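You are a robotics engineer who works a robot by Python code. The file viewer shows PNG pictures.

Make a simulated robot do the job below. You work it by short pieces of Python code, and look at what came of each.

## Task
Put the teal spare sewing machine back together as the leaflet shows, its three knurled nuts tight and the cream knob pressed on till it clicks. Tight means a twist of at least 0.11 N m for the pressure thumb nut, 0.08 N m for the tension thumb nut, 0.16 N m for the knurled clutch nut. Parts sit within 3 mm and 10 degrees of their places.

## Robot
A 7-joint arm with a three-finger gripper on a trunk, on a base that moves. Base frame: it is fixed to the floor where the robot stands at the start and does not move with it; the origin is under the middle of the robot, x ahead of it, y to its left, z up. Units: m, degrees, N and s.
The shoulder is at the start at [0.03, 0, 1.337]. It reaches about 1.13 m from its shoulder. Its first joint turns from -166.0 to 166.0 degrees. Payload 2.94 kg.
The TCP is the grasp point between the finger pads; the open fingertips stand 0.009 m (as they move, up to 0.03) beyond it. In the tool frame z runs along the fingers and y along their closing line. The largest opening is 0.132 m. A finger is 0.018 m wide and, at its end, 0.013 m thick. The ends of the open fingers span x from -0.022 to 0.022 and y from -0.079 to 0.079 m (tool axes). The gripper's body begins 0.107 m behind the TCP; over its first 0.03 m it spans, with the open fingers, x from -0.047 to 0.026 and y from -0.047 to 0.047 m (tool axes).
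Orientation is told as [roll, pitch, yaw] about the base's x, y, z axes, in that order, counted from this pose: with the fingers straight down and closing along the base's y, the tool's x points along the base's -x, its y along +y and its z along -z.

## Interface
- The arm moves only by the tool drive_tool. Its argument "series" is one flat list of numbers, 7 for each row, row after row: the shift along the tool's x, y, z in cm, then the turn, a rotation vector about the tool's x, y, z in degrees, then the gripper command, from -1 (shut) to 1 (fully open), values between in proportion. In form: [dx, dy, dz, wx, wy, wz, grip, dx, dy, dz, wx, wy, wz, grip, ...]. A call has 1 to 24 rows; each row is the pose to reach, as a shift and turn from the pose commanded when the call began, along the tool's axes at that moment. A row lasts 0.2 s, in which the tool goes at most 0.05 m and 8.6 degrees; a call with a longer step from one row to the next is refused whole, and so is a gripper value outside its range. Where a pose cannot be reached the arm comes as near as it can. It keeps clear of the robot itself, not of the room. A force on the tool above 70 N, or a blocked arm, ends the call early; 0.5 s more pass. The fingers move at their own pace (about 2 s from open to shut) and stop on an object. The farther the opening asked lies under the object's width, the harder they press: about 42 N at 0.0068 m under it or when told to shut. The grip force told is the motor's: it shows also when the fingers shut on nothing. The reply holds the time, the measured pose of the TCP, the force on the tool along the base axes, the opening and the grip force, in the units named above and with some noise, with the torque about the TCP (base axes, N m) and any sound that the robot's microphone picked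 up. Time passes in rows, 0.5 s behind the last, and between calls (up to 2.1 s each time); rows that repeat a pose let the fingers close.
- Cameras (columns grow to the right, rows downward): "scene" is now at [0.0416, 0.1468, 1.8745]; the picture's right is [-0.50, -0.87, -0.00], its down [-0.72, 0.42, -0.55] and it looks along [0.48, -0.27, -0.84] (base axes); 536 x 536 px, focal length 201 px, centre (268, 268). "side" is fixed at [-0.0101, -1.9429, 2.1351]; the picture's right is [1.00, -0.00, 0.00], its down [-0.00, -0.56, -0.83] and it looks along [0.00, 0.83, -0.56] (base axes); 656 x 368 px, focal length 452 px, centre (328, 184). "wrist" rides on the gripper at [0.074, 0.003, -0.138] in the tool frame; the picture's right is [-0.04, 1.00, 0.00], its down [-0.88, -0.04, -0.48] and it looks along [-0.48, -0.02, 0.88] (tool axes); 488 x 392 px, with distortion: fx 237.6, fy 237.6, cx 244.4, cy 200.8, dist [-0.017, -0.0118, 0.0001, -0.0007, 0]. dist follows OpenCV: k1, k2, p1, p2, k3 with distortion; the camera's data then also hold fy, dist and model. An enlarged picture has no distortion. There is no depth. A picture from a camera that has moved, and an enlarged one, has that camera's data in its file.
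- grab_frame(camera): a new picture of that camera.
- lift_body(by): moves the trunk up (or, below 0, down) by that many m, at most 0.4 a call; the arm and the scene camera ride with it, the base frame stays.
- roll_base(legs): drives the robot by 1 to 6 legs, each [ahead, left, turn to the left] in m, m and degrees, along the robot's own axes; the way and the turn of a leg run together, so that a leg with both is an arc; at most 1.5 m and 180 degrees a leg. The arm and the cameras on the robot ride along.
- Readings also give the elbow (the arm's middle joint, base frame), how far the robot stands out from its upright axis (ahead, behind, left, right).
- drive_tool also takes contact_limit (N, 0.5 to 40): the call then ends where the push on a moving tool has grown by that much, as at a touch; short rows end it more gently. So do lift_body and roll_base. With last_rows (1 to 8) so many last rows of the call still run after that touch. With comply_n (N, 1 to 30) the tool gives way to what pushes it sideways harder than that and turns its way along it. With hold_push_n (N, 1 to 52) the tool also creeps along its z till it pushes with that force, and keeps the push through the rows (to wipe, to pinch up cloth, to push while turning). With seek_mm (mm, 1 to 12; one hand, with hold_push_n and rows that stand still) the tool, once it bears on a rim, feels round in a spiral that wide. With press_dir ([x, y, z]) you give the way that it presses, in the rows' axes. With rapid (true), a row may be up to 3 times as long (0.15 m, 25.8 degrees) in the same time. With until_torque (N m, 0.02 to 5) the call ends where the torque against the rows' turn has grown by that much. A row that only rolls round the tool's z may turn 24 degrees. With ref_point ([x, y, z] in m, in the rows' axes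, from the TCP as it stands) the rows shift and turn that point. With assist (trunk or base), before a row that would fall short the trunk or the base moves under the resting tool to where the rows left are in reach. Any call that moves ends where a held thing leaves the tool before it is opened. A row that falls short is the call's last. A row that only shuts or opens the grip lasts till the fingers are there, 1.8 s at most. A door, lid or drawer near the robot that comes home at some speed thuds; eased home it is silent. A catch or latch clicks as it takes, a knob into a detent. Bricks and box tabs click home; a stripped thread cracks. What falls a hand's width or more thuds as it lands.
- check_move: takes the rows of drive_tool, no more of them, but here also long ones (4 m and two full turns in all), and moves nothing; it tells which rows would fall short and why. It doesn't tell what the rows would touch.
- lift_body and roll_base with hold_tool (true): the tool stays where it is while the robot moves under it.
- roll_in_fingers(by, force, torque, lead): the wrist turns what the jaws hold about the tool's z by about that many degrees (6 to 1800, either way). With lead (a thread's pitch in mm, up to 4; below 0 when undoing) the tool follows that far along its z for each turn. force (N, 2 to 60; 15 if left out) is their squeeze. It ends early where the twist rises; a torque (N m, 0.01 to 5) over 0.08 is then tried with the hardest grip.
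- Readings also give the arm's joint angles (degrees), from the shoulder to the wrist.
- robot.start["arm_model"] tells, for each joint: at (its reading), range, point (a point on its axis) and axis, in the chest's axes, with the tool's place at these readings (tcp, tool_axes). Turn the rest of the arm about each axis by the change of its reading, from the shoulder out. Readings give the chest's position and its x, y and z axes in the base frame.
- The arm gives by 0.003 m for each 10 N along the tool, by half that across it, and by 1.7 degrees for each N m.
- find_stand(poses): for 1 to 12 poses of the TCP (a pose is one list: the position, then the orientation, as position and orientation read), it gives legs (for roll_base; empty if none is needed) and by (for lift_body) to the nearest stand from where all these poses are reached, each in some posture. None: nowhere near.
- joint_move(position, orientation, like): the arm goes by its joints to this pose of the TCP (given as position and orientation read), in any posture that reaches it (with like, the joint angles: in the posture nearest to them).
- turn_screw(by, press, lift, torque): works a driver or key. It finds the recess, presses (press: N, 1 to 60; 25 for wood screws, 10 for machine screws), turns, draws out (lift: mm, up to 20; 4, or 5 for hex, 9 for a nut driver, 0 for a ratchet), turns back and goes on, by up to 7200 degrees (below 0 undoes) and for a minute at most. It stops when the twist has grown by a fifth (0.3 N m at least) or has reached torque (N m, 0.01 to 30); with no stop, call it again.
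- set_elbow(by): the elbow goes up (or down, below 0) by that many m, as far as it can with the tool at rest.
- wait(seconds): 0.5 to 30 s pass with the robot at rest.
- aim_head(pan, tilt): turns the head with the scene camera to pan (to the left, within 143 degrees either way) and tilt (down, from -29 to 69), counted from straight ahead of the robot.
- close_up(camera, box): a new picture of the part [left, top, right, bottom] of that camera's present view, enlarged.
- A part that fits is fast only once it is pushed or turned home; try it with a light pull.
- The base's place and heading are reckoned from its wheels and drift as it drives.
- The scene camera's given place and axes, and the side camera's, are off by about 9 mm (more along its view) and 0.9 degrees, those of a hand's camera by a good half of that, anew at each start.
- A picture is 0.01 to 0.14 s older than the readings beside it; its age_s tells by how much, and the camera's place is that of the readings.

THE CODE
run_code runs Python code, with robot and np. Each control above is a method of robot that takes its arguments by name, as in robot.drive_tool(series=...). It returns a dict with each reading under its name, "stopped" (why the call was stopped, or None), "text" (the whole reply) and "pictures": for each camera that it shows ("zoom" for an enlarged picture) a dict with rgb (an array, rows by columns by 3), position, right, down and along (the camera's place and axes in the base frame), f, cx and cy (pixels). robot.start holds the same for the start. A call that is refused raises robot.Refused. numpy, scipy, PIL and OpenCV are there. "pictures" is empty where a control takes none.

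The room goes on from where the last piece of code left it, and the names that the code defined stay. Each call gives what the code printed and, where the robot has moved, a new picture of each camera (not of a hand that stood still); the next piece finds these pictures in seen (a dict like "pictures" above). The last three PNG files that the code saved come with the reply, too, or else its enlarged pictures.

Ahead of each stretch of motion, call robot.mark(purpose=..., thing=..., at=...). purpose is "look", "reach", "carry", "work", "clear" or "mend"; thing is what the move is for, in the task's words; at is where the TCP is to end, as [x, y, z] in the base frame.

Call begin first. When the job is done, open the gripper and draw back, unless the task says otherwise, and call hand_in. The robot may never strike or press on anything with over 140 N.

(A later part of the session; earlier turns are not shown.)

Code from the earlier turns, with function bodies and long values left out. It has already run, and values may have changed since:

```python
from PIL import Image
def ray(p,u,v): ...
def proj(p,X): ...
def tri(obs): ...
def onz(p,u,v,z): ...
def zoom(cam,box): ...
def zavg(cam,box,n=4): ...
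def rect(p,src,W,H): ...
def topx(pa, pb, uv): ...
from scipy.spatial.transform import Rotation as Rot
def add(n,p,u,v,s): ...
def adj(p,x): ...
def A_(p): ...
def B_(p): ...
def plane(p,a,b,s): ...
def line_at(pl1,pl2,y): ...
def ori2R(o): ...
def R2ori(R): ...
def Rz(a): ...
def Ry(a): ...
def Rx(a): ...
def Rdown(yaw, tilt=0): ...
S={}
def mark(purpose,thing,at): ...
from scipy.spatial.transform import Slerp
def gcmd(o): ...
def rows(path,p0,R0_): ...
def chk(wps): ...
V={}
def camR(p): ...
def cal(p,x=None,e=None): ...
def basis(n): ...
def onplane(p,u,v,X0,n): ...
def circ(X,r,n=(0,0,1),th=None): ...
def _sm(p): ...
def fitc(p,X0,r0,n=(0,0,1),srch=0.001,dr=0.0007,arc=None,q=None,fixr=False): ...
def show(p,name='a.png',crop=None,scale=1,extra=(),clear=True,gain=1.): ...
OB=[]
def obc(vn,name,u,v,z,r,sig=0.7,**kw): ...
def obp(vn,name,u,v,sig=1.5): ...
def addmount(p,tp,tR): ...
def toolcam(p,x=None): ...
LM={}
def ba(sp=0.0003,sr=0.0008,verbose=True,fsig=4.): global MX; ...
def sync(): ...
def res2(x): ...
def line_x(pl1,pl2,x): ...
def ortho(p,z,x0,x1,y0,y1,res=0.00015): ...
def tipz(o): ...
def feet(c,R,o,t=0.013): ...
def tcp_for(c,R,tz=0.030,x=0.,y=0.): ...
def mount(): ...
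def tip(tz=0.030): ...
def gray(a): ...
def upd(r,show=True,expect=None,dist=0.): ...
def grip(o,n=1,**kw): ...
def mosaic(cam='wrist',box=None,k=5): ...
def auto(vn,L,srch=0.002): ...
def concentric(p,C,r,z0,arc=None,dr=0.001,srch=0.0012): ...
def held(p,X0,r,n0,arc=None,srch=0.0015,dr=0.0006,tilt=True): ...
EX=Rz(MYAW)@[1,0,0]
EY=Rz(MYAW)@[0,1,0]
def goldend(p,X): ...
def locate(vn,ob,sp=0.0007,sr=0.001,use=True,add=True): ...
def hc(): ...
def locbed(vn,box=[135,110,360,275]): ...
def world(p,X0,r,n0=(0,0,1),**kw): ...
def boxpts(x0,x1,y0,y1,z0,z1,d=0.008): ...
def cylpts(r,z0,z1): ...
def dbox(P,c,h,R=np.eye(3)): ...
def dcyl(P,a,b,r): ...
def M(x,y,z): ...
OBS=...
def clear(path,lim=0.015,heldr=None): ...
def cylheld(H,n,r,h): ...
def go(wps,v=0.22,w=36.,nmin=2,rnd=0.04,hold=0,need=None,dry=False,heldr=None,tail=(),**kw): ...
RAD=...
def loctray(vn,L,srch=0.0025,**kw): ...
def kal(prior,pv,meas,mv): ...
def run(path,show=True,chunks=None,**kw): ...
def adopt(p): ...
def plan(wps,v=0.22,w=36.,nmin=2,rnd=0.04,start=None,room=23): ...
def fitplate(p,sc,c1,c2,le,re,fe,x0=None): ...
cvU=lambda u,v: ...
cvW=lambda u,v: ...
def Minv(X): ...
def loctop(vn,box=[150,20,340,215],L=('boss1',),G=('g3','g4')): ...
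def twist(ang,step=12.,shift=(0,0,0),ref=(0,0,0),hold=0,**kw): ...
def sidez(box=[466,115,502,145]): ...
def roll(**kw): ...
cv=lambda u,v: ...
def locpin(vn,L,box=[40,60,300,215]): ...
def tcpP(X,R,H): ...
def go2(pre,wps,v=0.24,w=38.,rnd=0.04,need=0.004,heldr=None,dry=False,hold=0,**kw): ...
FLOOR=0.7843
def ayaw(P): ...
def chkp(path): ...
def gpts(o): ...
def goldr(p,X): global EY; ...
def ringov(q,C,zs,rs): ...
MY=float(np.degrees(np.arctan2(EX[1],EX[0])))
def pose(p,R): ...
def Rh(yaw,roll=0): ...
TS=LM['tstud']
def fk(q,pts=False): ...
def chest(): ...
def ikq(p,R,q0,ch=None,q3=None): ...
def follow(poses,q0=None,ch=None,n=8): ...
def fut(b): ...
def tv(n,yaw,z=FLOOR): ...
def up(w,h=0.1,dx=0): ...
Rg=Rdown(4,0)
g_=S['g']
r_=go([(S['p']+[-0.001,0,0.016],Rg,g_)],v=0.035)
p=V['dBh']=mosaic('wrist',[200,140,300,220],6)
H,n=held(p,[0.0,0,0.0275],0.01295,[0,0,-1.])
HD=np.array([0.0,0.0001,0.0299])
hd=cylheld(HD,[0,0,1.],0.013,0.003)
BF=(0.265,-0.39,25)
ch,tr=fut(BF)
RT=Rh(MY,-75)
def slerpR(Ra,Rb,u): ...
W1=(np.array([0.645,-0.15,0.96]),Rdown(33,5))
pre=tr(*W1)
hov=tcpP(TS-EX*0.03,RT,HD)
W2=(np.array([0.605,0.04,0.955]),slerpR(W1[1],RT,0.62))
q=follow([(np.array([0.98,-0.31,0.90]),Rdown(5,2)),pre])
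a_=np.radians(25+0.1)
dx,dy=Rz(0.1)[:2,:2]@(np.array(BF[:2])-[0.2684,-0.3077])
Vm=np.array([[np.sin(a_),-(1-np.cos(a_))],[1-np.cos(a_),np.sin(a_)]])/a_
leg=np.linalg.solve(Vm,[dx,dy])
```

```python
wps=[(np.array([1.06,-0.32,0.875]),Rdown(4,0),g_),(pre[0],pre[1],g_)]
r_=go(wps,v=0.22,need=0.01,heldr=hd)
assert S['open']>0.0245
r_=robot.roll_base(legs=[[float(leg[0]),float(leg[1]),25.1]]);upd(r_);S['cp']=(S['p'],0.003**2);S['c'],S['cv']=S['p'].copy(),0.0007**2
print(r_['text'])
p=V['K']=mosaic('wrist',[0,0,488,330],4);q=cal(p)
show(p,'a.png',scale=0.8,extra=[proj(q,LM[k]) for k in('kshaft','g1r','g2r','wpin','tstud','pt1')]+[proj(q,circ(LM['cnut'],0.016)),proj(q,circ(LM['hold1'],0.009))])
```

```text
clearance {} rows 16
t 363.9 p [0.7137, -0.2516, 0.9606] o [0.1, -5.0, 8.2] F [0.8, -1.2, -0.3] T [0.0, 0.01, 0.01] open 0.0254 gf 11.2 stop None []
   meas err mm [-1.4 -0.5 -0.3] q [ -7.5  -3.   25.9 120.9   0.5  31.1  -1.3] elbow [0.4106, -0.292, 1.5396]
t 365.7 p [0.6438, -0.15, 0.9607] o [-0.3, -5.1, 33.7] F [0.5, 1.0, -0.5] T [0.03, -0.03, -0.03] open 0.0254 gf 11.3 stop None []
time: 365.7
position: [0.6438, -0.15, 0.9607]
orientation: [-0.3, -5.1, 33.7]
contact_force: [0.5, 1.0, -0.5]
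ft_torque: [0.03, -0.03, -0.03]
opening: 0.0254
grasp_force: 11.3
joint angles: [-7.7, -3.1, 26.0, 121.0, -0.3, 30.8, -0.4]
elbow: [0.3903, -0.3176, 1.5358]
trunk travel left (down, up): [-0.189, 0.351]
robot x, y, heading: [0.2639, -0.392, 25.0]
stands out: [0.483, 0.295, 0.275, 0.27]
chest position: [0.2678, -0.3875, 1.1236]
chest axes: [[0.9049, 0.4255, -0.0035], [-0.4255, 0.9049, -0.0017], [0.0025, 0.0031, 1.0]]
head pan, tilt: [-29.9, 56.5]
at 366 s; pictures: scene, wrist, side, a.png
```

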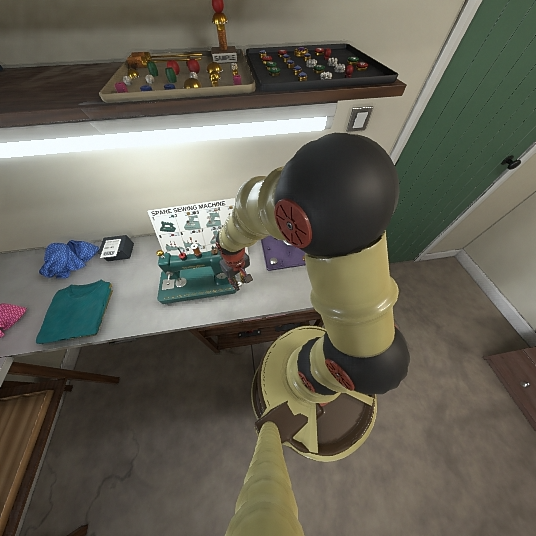

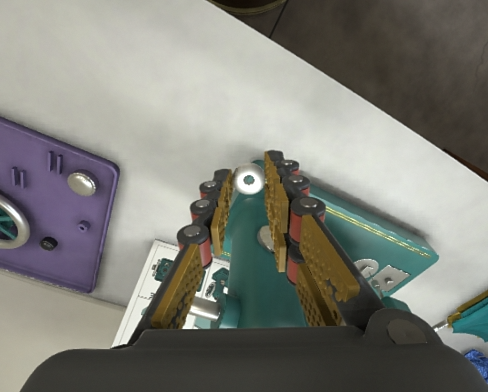

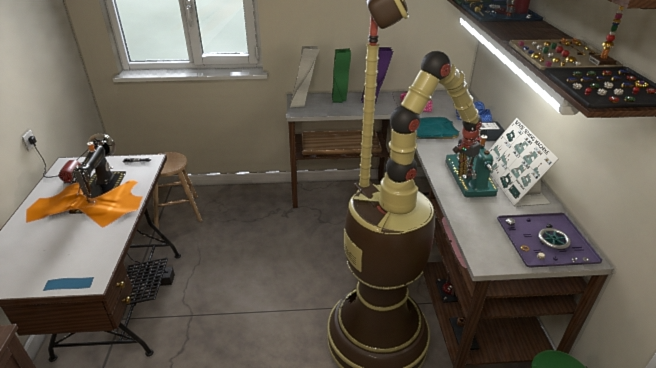

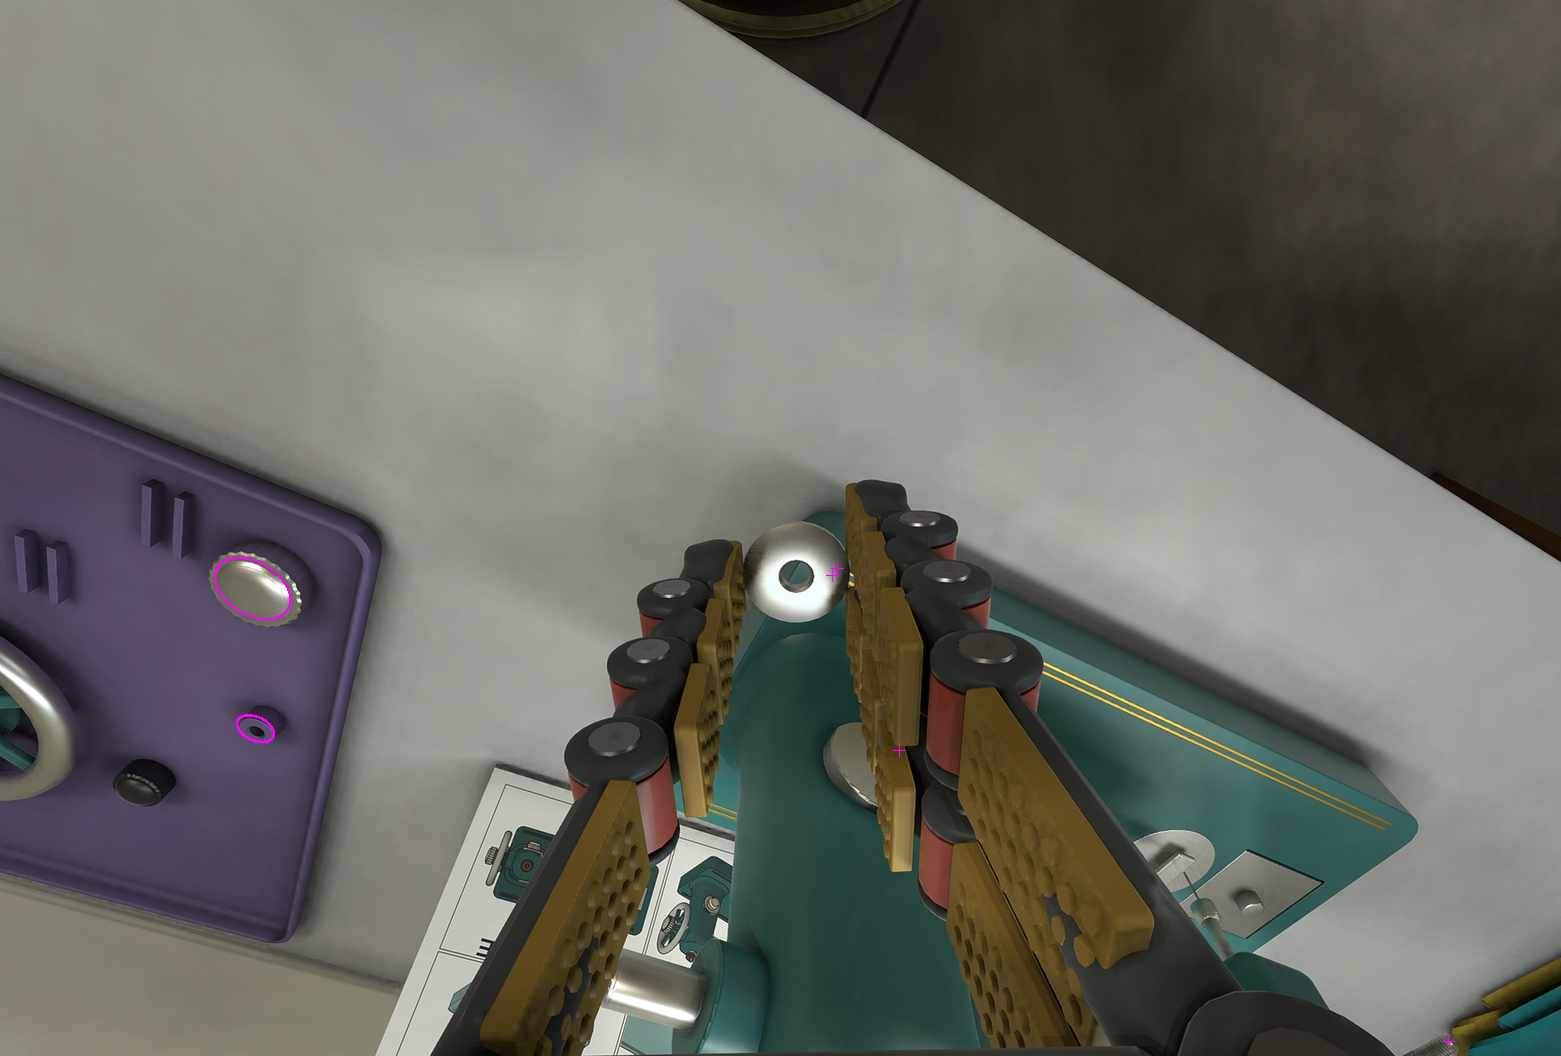

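```python
p=V['K']=mosaic('wrist',[30,150,470,335],6);q=cal(p)
ob=[('hold1',fitc(p,LM['hold1'],0.0088,srch=0.003,dr=0.0002)[2]),('cnut',fitc(p,LM['cnut'],RAD['cnut'],srch=0.003,dr=0.0002)[2])]
for n in('g1','g2'):ob.append((n,goldend(p,LM[n])))
locate('K',ob,sp=0.003,sr=0.003,use=False,add=False);q=cal(p)
show(p,'a.png',crop=[100,50,500,650],scale=2,clear=False);show(p,'b.png',crop=[1900,550,2640,1110],scale=2,extra=[proj(q,LM['tstud']),proj(q,circ(LM['nplate'],0.02))])
```

```text
loc K [ 0.35 -0.48 -0.9 ] [ 0.07  0.01 -0.14] {'hold1': 0.4, 'cnut': 0.4, 'g1': 0.1, 'g2': 0.1}
at 366 s; pictures: a.png, b.png
```

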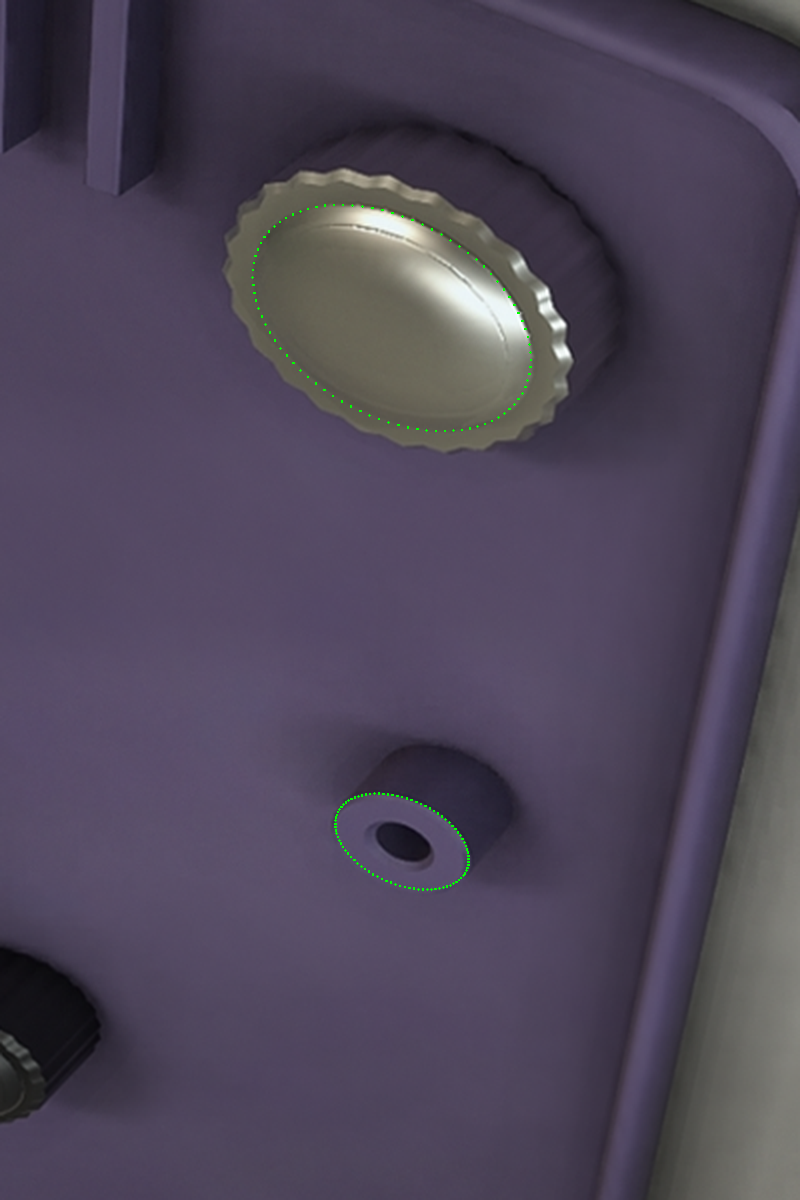

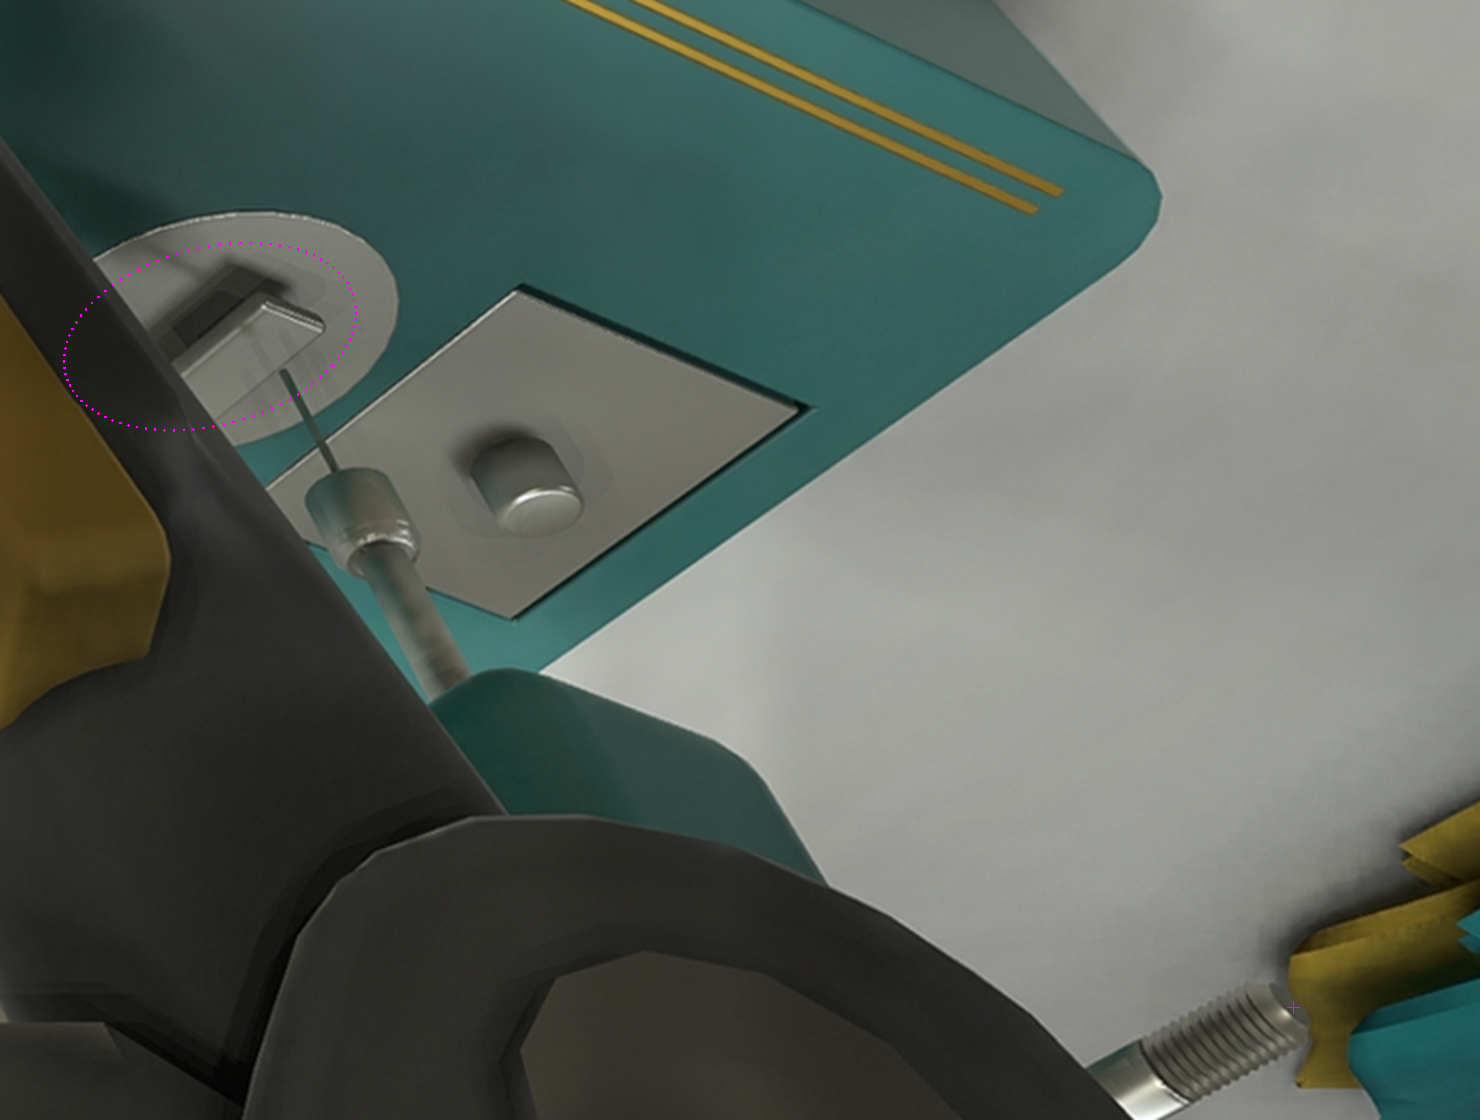

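```python
adopt(V['K'])
OBS.pop('pstud',None)
hov=tcpP(TS-EX*0.02,RT,HD)
R0_=S['R'].copy()
wps=[(np.array([0.607,0.04,0.955]),slerpR(R0_,RT,0.66),g_),(hov-EX*0.022,RT,g_),(hov,RT,g_)]
path=go(wps,v=0.22,w=40,dry=True,heldr=hd,rnd=0.03);assert chkp(path);assert clear(path,lim=0.05,heldr=hd)>0.01
r_=go(wps,v=0.22,w=40,rnd=0.03)
p=V['t1']=mosaic('wrist',[100,40,400,240],5);q=cal(p)
TB=TS+EX*0.0335
show(p,'a.png',extra=[proj(q,circ(TB,0.0145,EX)),proj(q,circ(TS,0.003,EX)),proj(q,circ(TB,0.003,EX))])
```

```text
clearance {} rows 19
every row is in reach
clearance {'tstud': (0.0242, 18)} rows 19
t 369.8 p [0.6272, 0.1338, 0.9508] o [-90.0, -15.0, 93.8] F [0.2, 1.2, -0.4] T [-0.02, 0.04, 0.02] open 0.0254 gf 10.8 stop None []
   meas err mm [ 0.4 -0.5  0.2] q [ -57.2   23.2   56.4   80.9 -100.9   86.3   86.2] elbow [0.3309, -0.0665, 1.329]
at 370 s; pictures: scene, wrist, side, a.png
```

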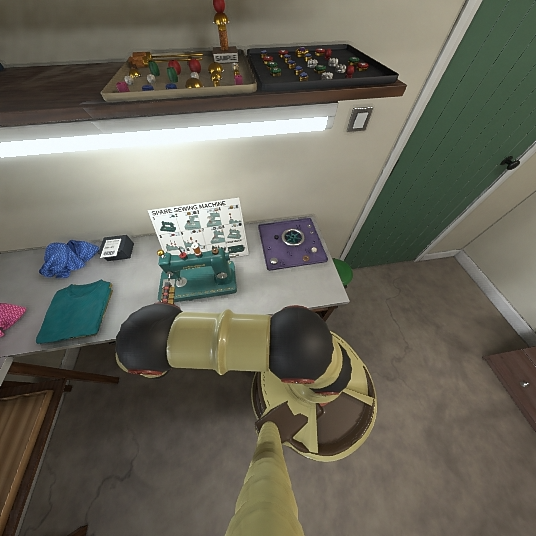

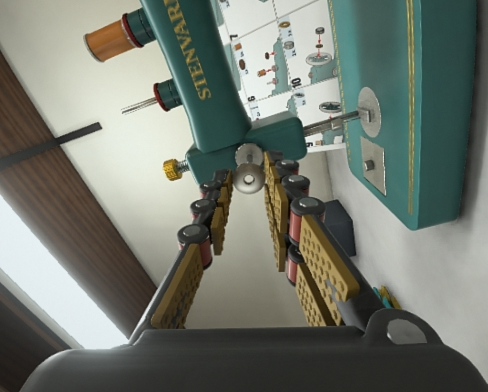

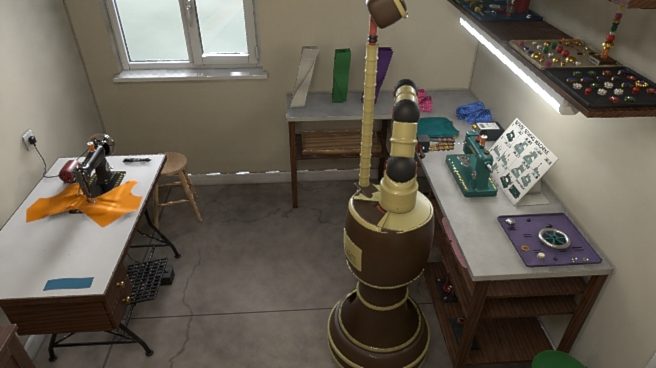

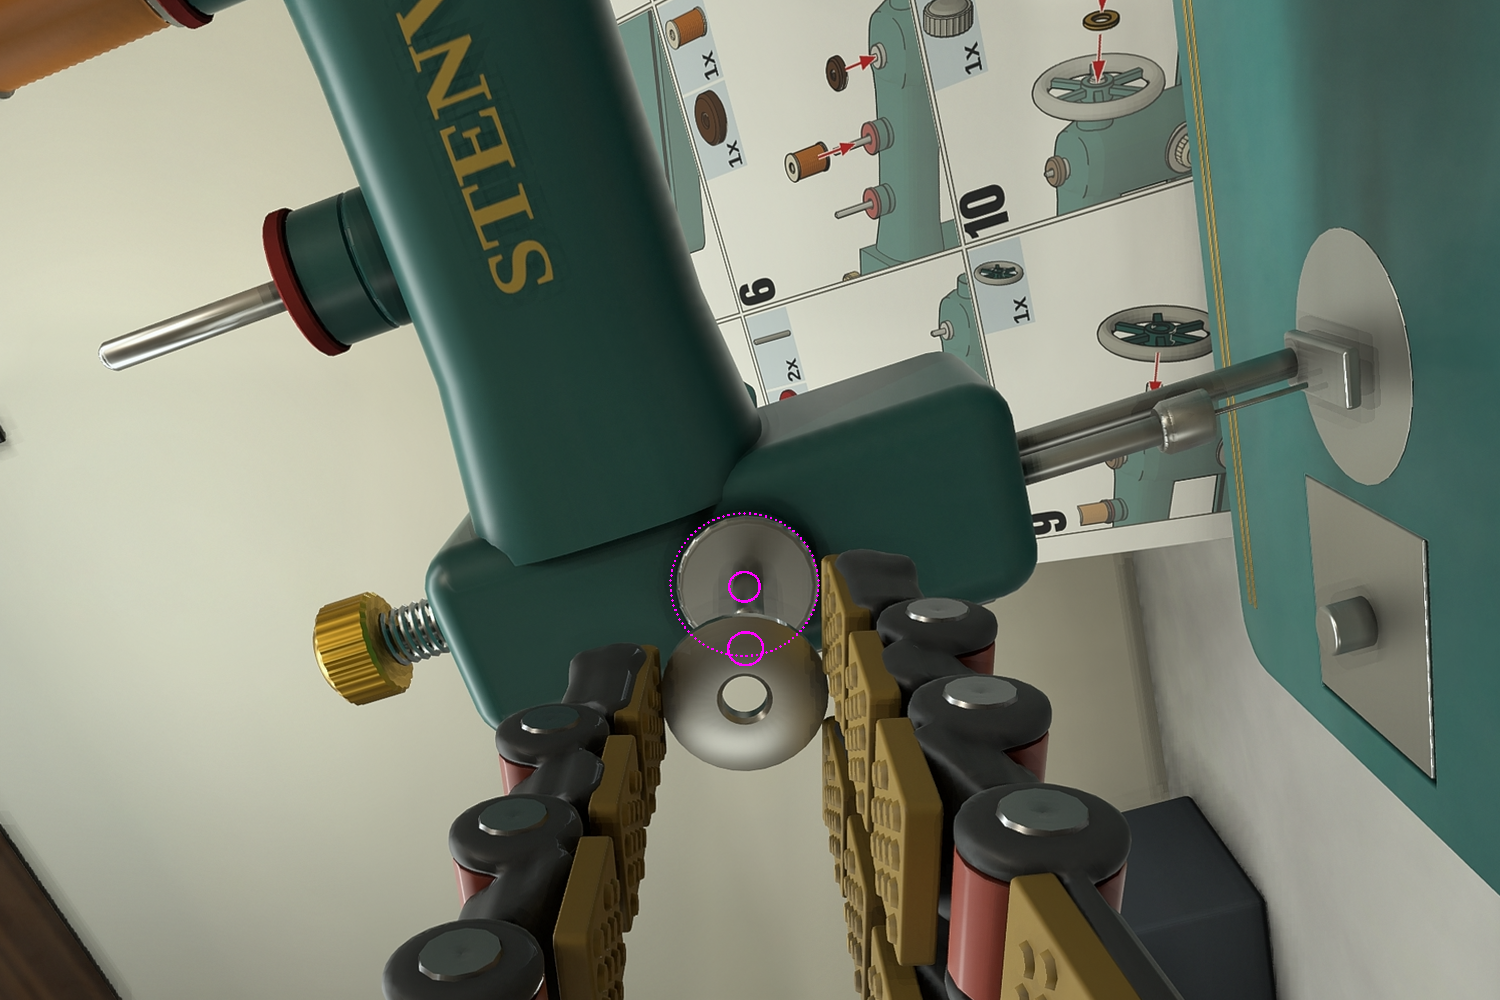

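```python
p=V['t1']=mosaic('wrist',[110,70,430,230],6);q=cal(p)
X1,r1,uv1=fitc(p,TB,0.0138,EX,srch=0.0015,dr=0.0008,arc=(170,370));print(Minv(X1)-Minv(TS),r1*2000,uv1)
Xn,rn,uvn=fitc(p,LM['nplate'],0.024,srch=0.002,dr=0.002);print(Xn,rn,LM['nplate'],[o[0] for o in OB if o[1]=='nplate'])
uvg=[goldend(p,LM[n]) for n in('g1','g2')];print(uvg,[proj(q,LM[n]) for n in('g1','g2')])
u,v=proj(q,TB);show(p,'a.png',crop=[u-130,v-120,u+130,v+260],scale=3,clear=False)
u,v=proj(q,LM['pt1']);show(p,'b.png',crop=[u-40,v-40,u+40,v+40],scale=8,extra=[proj(q,circ(LM['pt1'],0.0018))]);print(u,v)
pp=V['f1'];qq=cal(pp);X2,r2,uv2=fitc(pp,TB,0.0138,EX,srch=0.002,dr=0.001);print(Minv(X2)-Minv(TS),r2*2000)
u,v=proj(qq,TB);show(pp,'c.png',crop=[u-110,v-60,u+110,v+70],scale=5,extra=[proj(qq,circ(TS+EX*d,0.0138,EX)) for d in(0.033,)])
```

```text
[33.5 -0.1 -0.5] 27.906176470588235 [836.5781 523.1291]
[0.7442 0.1438 0.8205] 0.025896111111111113 [0.7449 0.1443 0.8205] ['F', 'G', 'H', 'U']
[array([1821.6604,  872.6017]), array([1805.6545,  858.8915])] [array([1819.6194,  872.9916]), array([1803.7136,  859.2866])]
67.08827908265596 251.6058825130517
[33.5 -0.3  0.7] 28.005098039215685
at 370 s; pictures: a.png, b.png, c.png
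```

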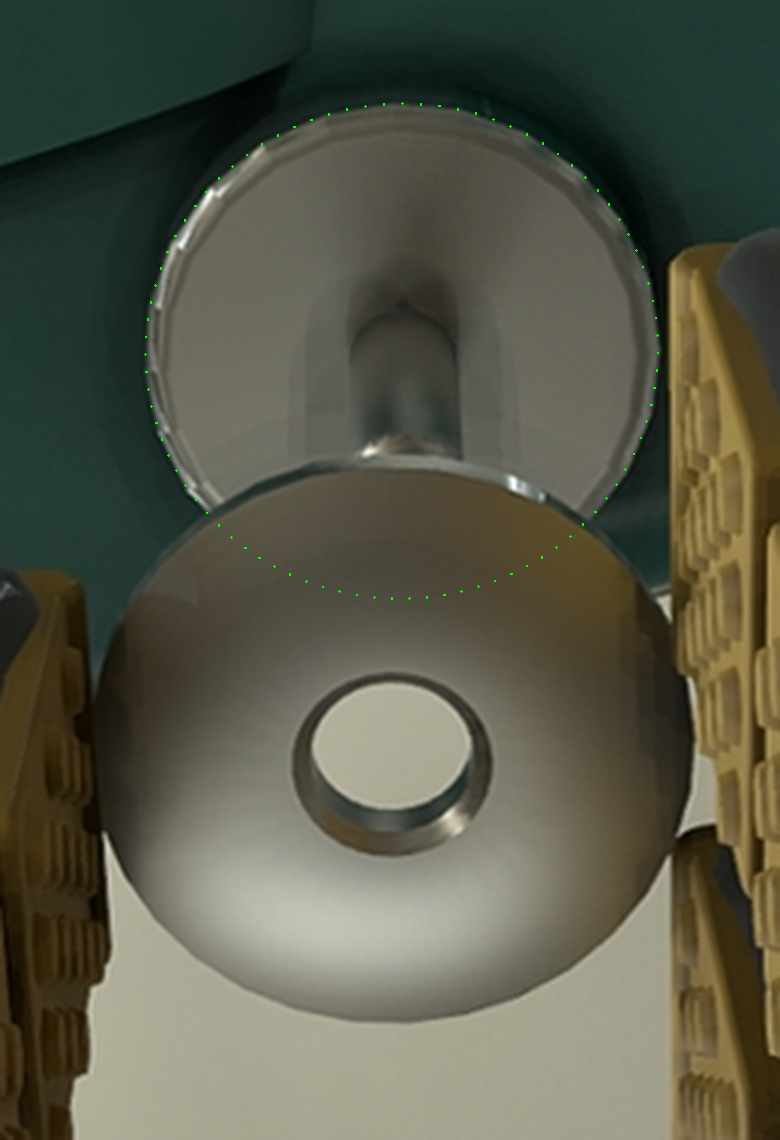

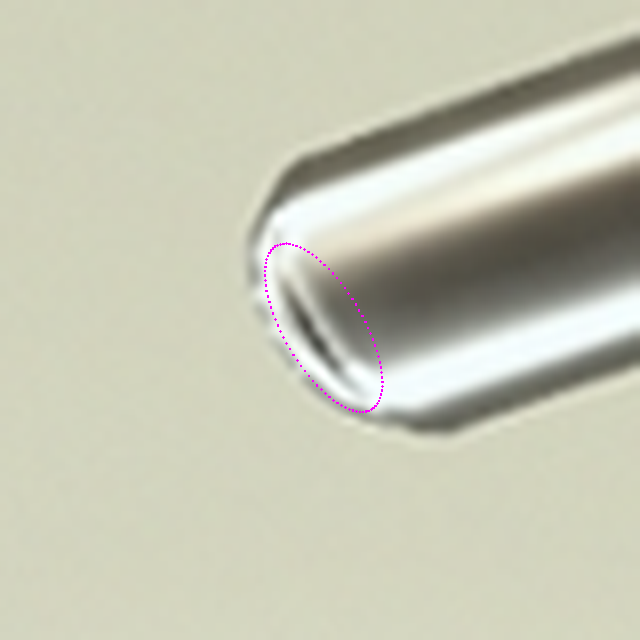

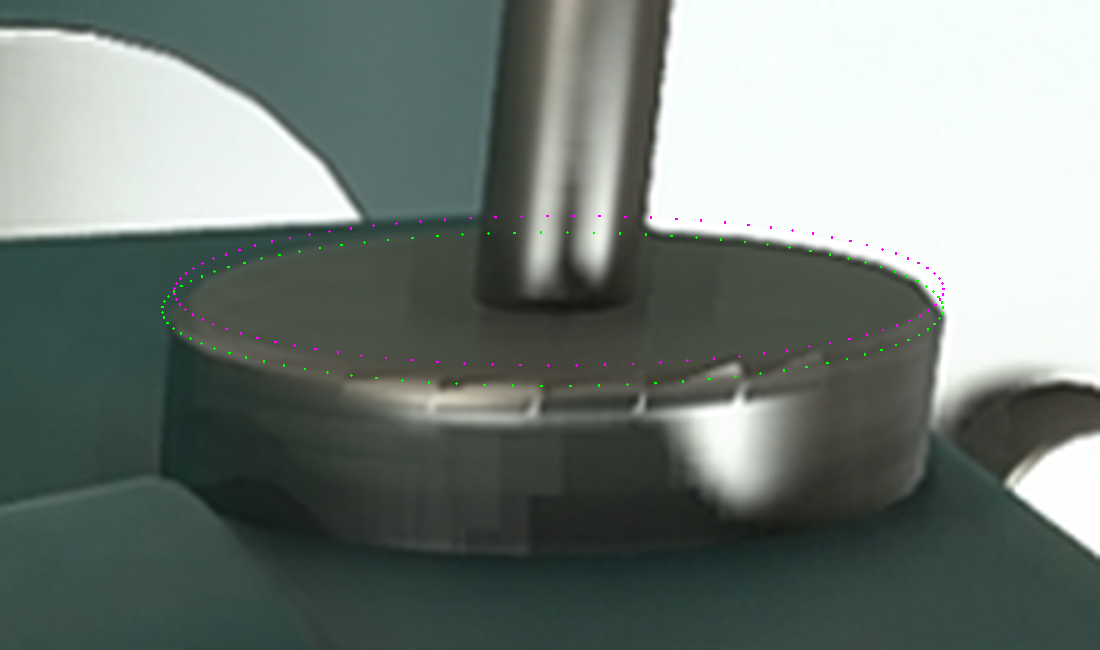

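```python
def studaxis(p,d=0.0341,r0=0.014,arc=(170,370)):
    X1,r1,uv1=fitc(p,TS+EX*d,r0,EX,srch=0.0018,dr=0.0002,arc=arc);print('base off',((X1-TS-EX*d)*1000).round(2),round(r1*2000,2));return X1-EX*d
def along(X,A): 
    d=(np.array(X)-A)*1000;return np.array([d@EX,d@EY,d[2]]).round(2)
A=studaxis(p)
print('disc',along(S['p']+S['R']@HD,A))
wps=[(tcpP(A-EX*0.004,RT,HD),RT),(tcpP(A+EX*0.036,RT,HD),RT)]
r_=go(wps,v=0.02,rnd=0.002,contact_limit=3.5)
print('disc',along(S['p']+S['R']@HD,A))
p=V['t2']=mosaic('wrist',[190,120,310,230],6);show(p,'a.png',scale=1.5)
```

```text
base off [-0.01  0.13 -0.48] 28.0
disc [-19.66  -0.69   0.75]
t 373.6 p [0.68, 0.139, 0.9504] o [-90.1, -15.0, 93.8] F [-1.7, -1.5, 1.7] T [0.0, -0.05, -0.03] open 0.0254 gf 11.7 stop stopped in row 16: the force on the tool changed by as much as was asked; the commanded pose now lies on the row's line, as far along as the tool got ["stopped in row 16: the force on the tool changed by as much as was asked; the commanded pose now lies on the row's line, as far along as the tool got"]
   meas err mm [-2.3  1.3 -0.5] q [ -51.4   24.9   55.5   78.7 -106.2   84.1   85.3] elbow [0.3679, -0.0653, 1.3257]
disc [33.85  1.41 -0.49]
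at 374 s; pictures: scene, wrist, side, a.png
```

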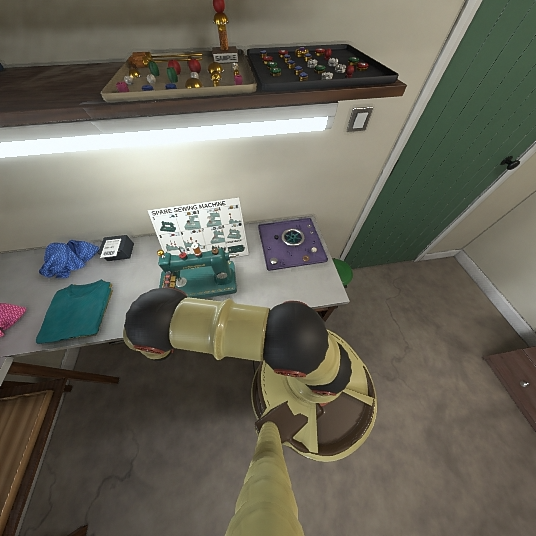

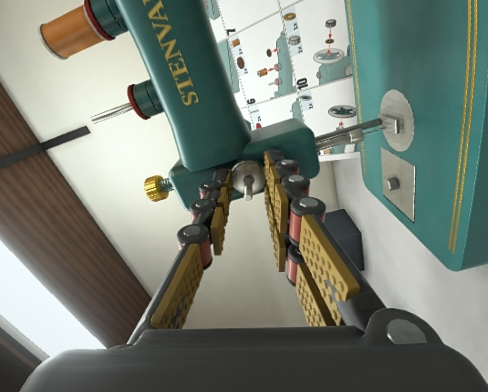

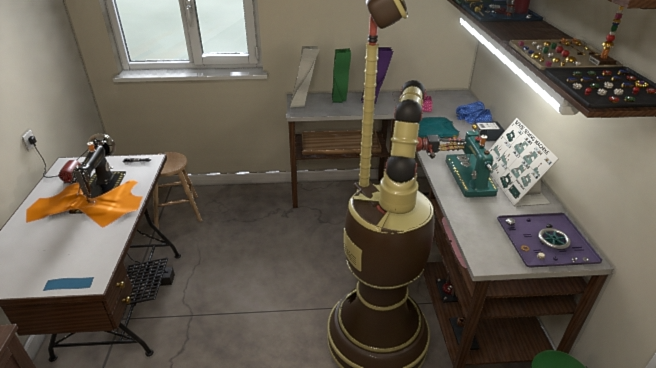

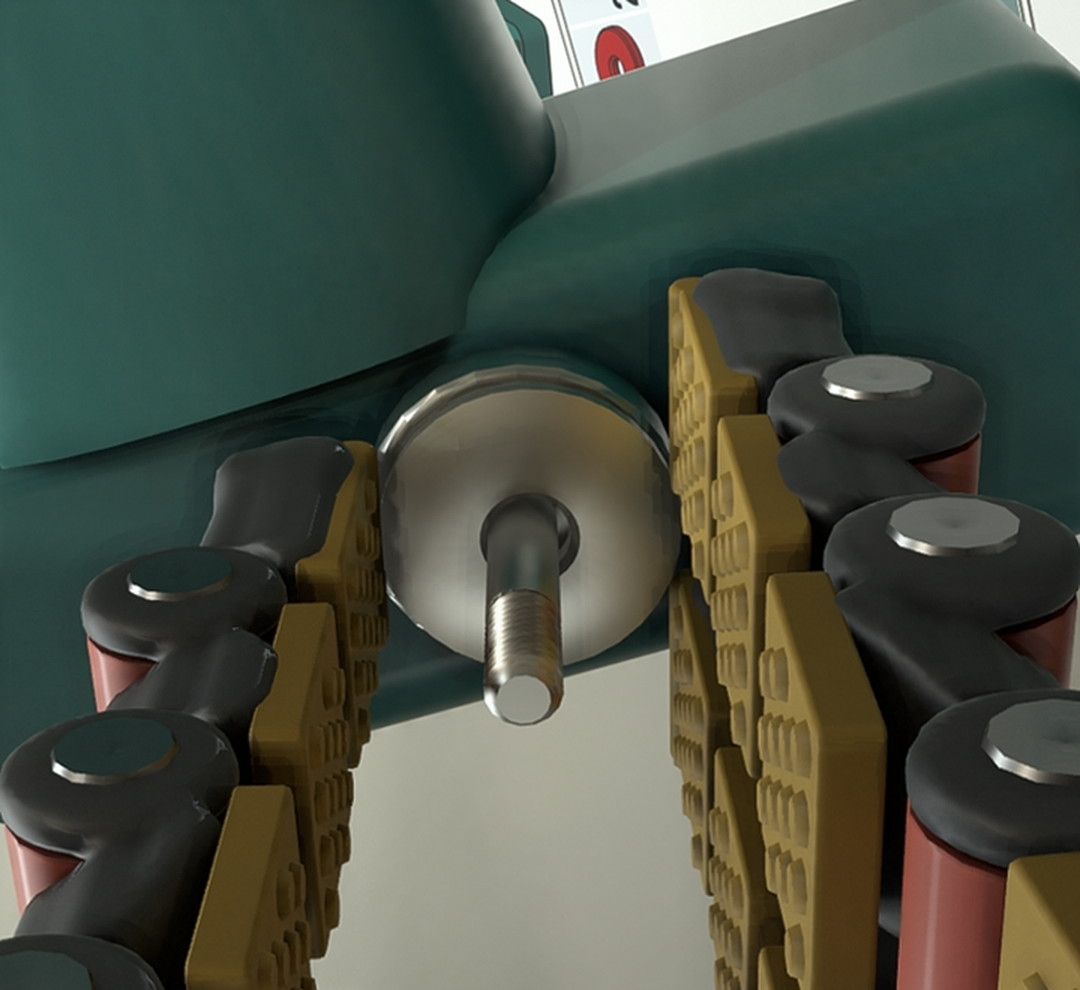

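```python
mark('clear','first tension disc',S['p']-EX*0.055)
c_=S['c']-EX*0.0005+[0,-0.0003,0.0003];R_=S['R']
r_=run([(c_,R_,0.034),(c_,R_,0.034)])
p=V['t3']=mosaic('wrist',[190,120,310,230],6);show(p,'a.png',scale=1.2)
o=ortho(V['r1f'],0.7845,1.01,1.11,-0.61,-0.53,res=0.0001)
o2=ortho(V['r1a'],0.7845,1.05,1.14,-0.61,-0.50,res=0.0001)
Image.fromarray((o2['rgb']*1.6).clip(0,255).astype(np.uint8)).save('b.png');print(o2['map'](LM['discA']))
```

```text
t 374.5 p [0.6799, 0.139, 0.9507] o [-90.0, -14.8, 94.2] F [-1.3, -0.1, -0.2] T [-0.02, 0.02, 0.01] open 0.0337 gf 0.0 stop None []
   meas err mm [ 0.1 -0.3  0.5] q [ -51.3   24.6   55.6   79.1 -106.7   83.9   85.4] elbow [0.365, -0.0666, 1.3266]
[567.4363 564.6329]
at 375 s; pictures: scene, wrist, side, a.png, b.png
```

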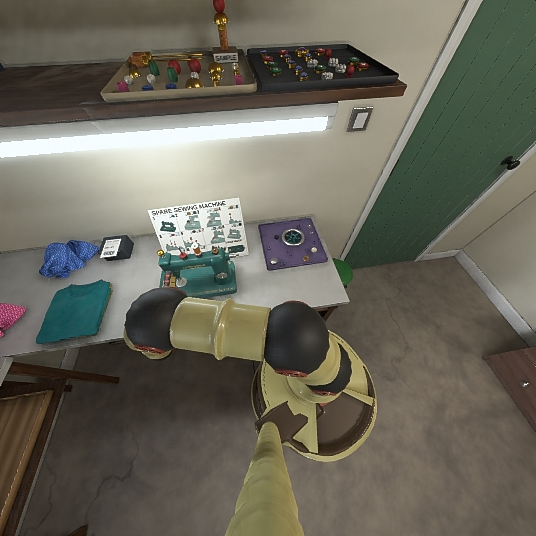

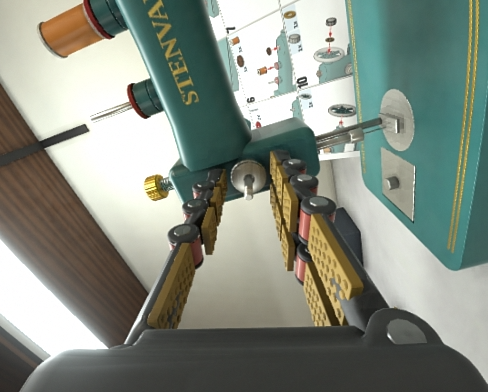

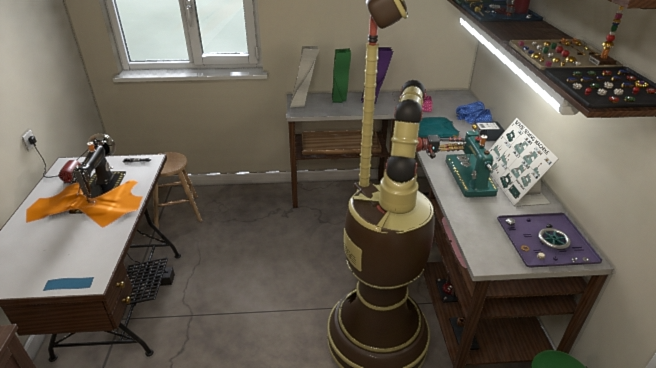

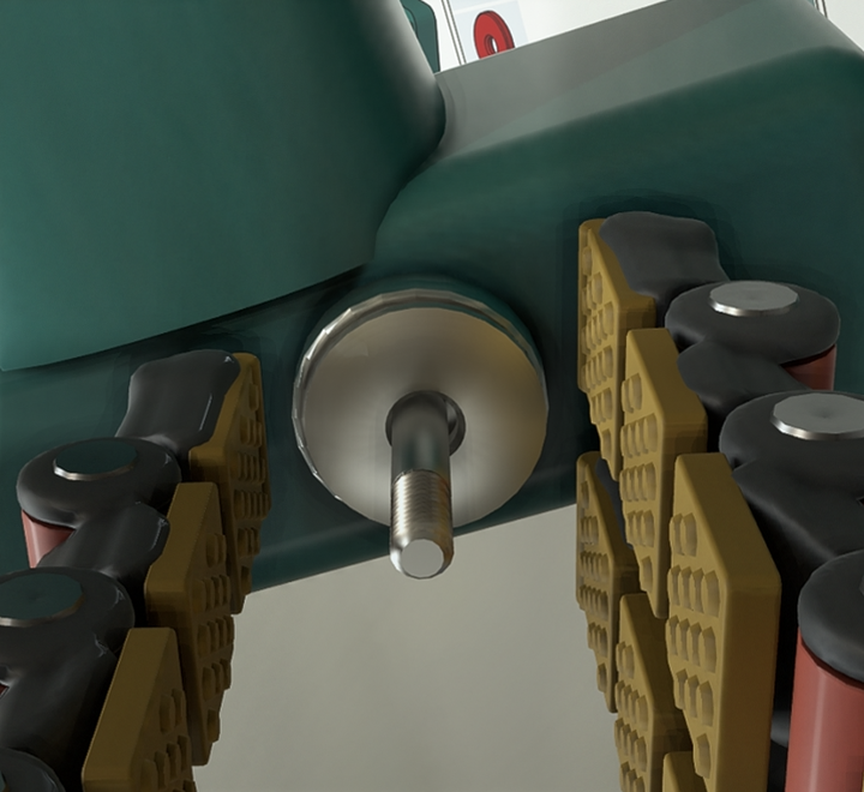

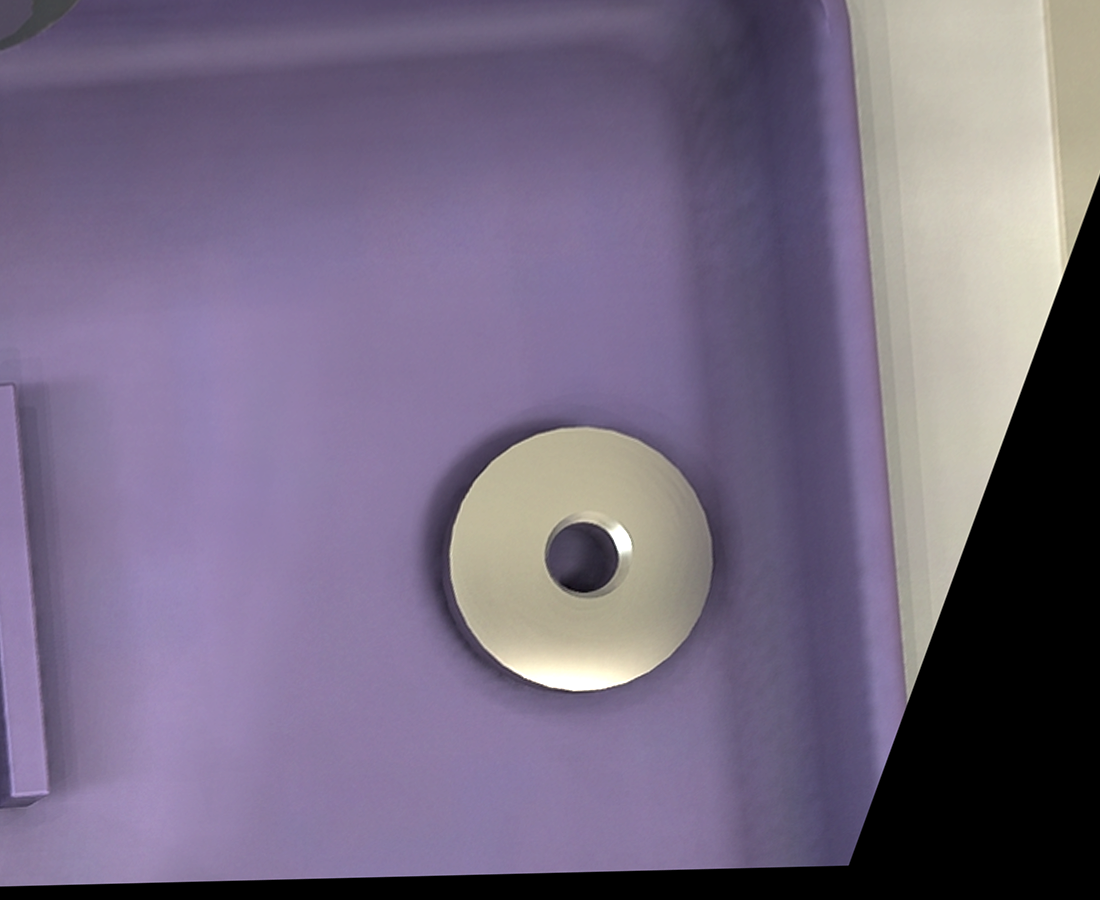

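```python
def jmid(Pa,Pb,us,q0=None,pull=0.,lift=0.,q3=(50,12)):
    qa,_=ikq(*Pa,np.array(S['q'] if q0 is None else q0,float));qb,e=ikq(Pb[0],Pb[1],np.array(Pb[2],float));cp,cR=chest();out=[]
    for u in us:
        P,Rr=fk(qa*(1-u)+qb*u);P=cp+cR@P;d=P-cp;d[2]=0;d/=np.linalg.norm(d);s_=np.sin(np.pi*u)
        out.append((P-d*pull*s_+[0,0,lift*s_],cR@Rr))
    print('qa',qa.round(),'qb',qb.round(),round(e,2),[w[0].round(3) for w in out]);return out
OBS['tspring']=lambda P:dcyl(P,[1.032,-.5596,.78],[1.032,-.5596,.796],.0097)
OBS['rimR']=lambda P:dbox(P,np.array([1.0835,-.5567,.7875])-EY*0.024-EX*0.12,[.18,.0028,.0075],Rz(MY))
OBS['rimB']=lambda P:dbox(P,np.array([1.140,-.53,.7875])+EY*0.12,[.0028,.18,.0075],Rz(MY))
Rg=Rdown(-66,0);X=LM['discA'];pg=tcp_for([X[0],X[1],FLOOR],Rg,0.030,x=-0.0005)
pa=S['c']-EX*0.06
mid=jmid((pa,RT),(pg+[-0.03,0.01,0.07],Rg,[38,60,5,50,0,60,50]),[0.25,0.5,0.75],pull=0.10)
wps=[(pa,RT,0.034)]+[(a,b,0.032) for a,b in mid]+[(pg+[-0.03,0.01,0.07],Rg,0.032),(pg+[0,0,0.018],Rg,0.032)]
path=go(wps,v=0.245,w=42,dry=True,rnd=0.04);chkp(path);clear(path,lim=0.05);clear([(pg,Rg,0.031)]*1,lim=0.02) if False else None
sp_,sR_=S['p'],S['R'];S['p'],S['R']=pg,Rg;clear([(pg,Rg,0.031)],lim=0.02);S['p'],S['R']=sp_,sR_
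print(plan.ns,[np.degrees(Rot.from_matrix(wps[i][1].T@wps[i+1][1]).magnitude()).round() for i in range(len(wps)-1)])
```

```text
qa [ -58.   23.   56.   81. -101.   86.   86.] qb [38. 56.  7. 56.  0. 61. 53.] 0.0 [array([ 0.734, -0.073,  0.918]), array([ 0.789, -0.227,  0.876]), array([ 0.896, -0.351,  0.855])]
clearance {'head': (0.0098, 0), 'arm': (-0.0297, 13), 'pillar': (-0.0353, 12), 'tstud': (0.0107, 0), 'tbase': (0.0068, 0), 'kshaft': (-0.0015, 8), 'kdial': (-0.0084, 8), 'shaft': (-0.0063, 12), 'sboss': (-0.0125, 18), 'boss2': (-0.007, 16), 'wpin': (-0.0022, 18), 'wheel': (0.0126, 23), 'cnut': (0.0148, 21), 'mpin2': (-0.001, 13), 'felt2': (-0.0015, 16), 'mspool': (-0.01, 13), 'mtyre': (-0.0051, 13), 'tspring': (0.0131, 33), 'rimR': (0.008, 33)} rows 34
every row is in reach
clearance {'bed': (0.0445, 10), 'head': (0.0098, 0), 'arm': (-0.0297, 13), 'pillar': (-0.0353, 12), 'tstud': (0.0107, 0), 'tbase': (0.0068, 0), 'kshaft': (-0.0015, 8), 'kdial': (-0.0084, 8), 'shaft': (-0.0063, 12), 'sboss': (-0.0125, 18), 'boss1': (0.0209, 12), 'boss2': (-0.007, 16), 'wpin': (-0.0022, 18), 'wall': (0.0377, 33), 'bench': (0.0203, 33), 'wheel': (0.0126, 23), 'cnut': (0.0148, 21), 'mpin1': (0.0255, 12), 'mnut': (0.0486, 0), 'mpin2': (-0.001, 13), 'felt1': (0.0165, 12), 'felt2': (-0.0015, 16), 'mspool': (-0.01, 13), 'hold1': (0.0437, 21), 'mtyre': (-0.0051, 13), 'tspring': (0.0131, 33), 'rimR': (0.008, 33), 'rimB': (0.022, 33)} rows 34
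clearance {'bench': (0.0023, 0), 'tspring': (0.0119, 0), 'rimR': (0.0034, 0)} rows 1
[16, 18] [np.float64(46.0), np.float64(43.0), np.float64(41.0), np.float64(39.0), np.float64(0.0)]
at 375 s; pictures: scene, wrist, side
```

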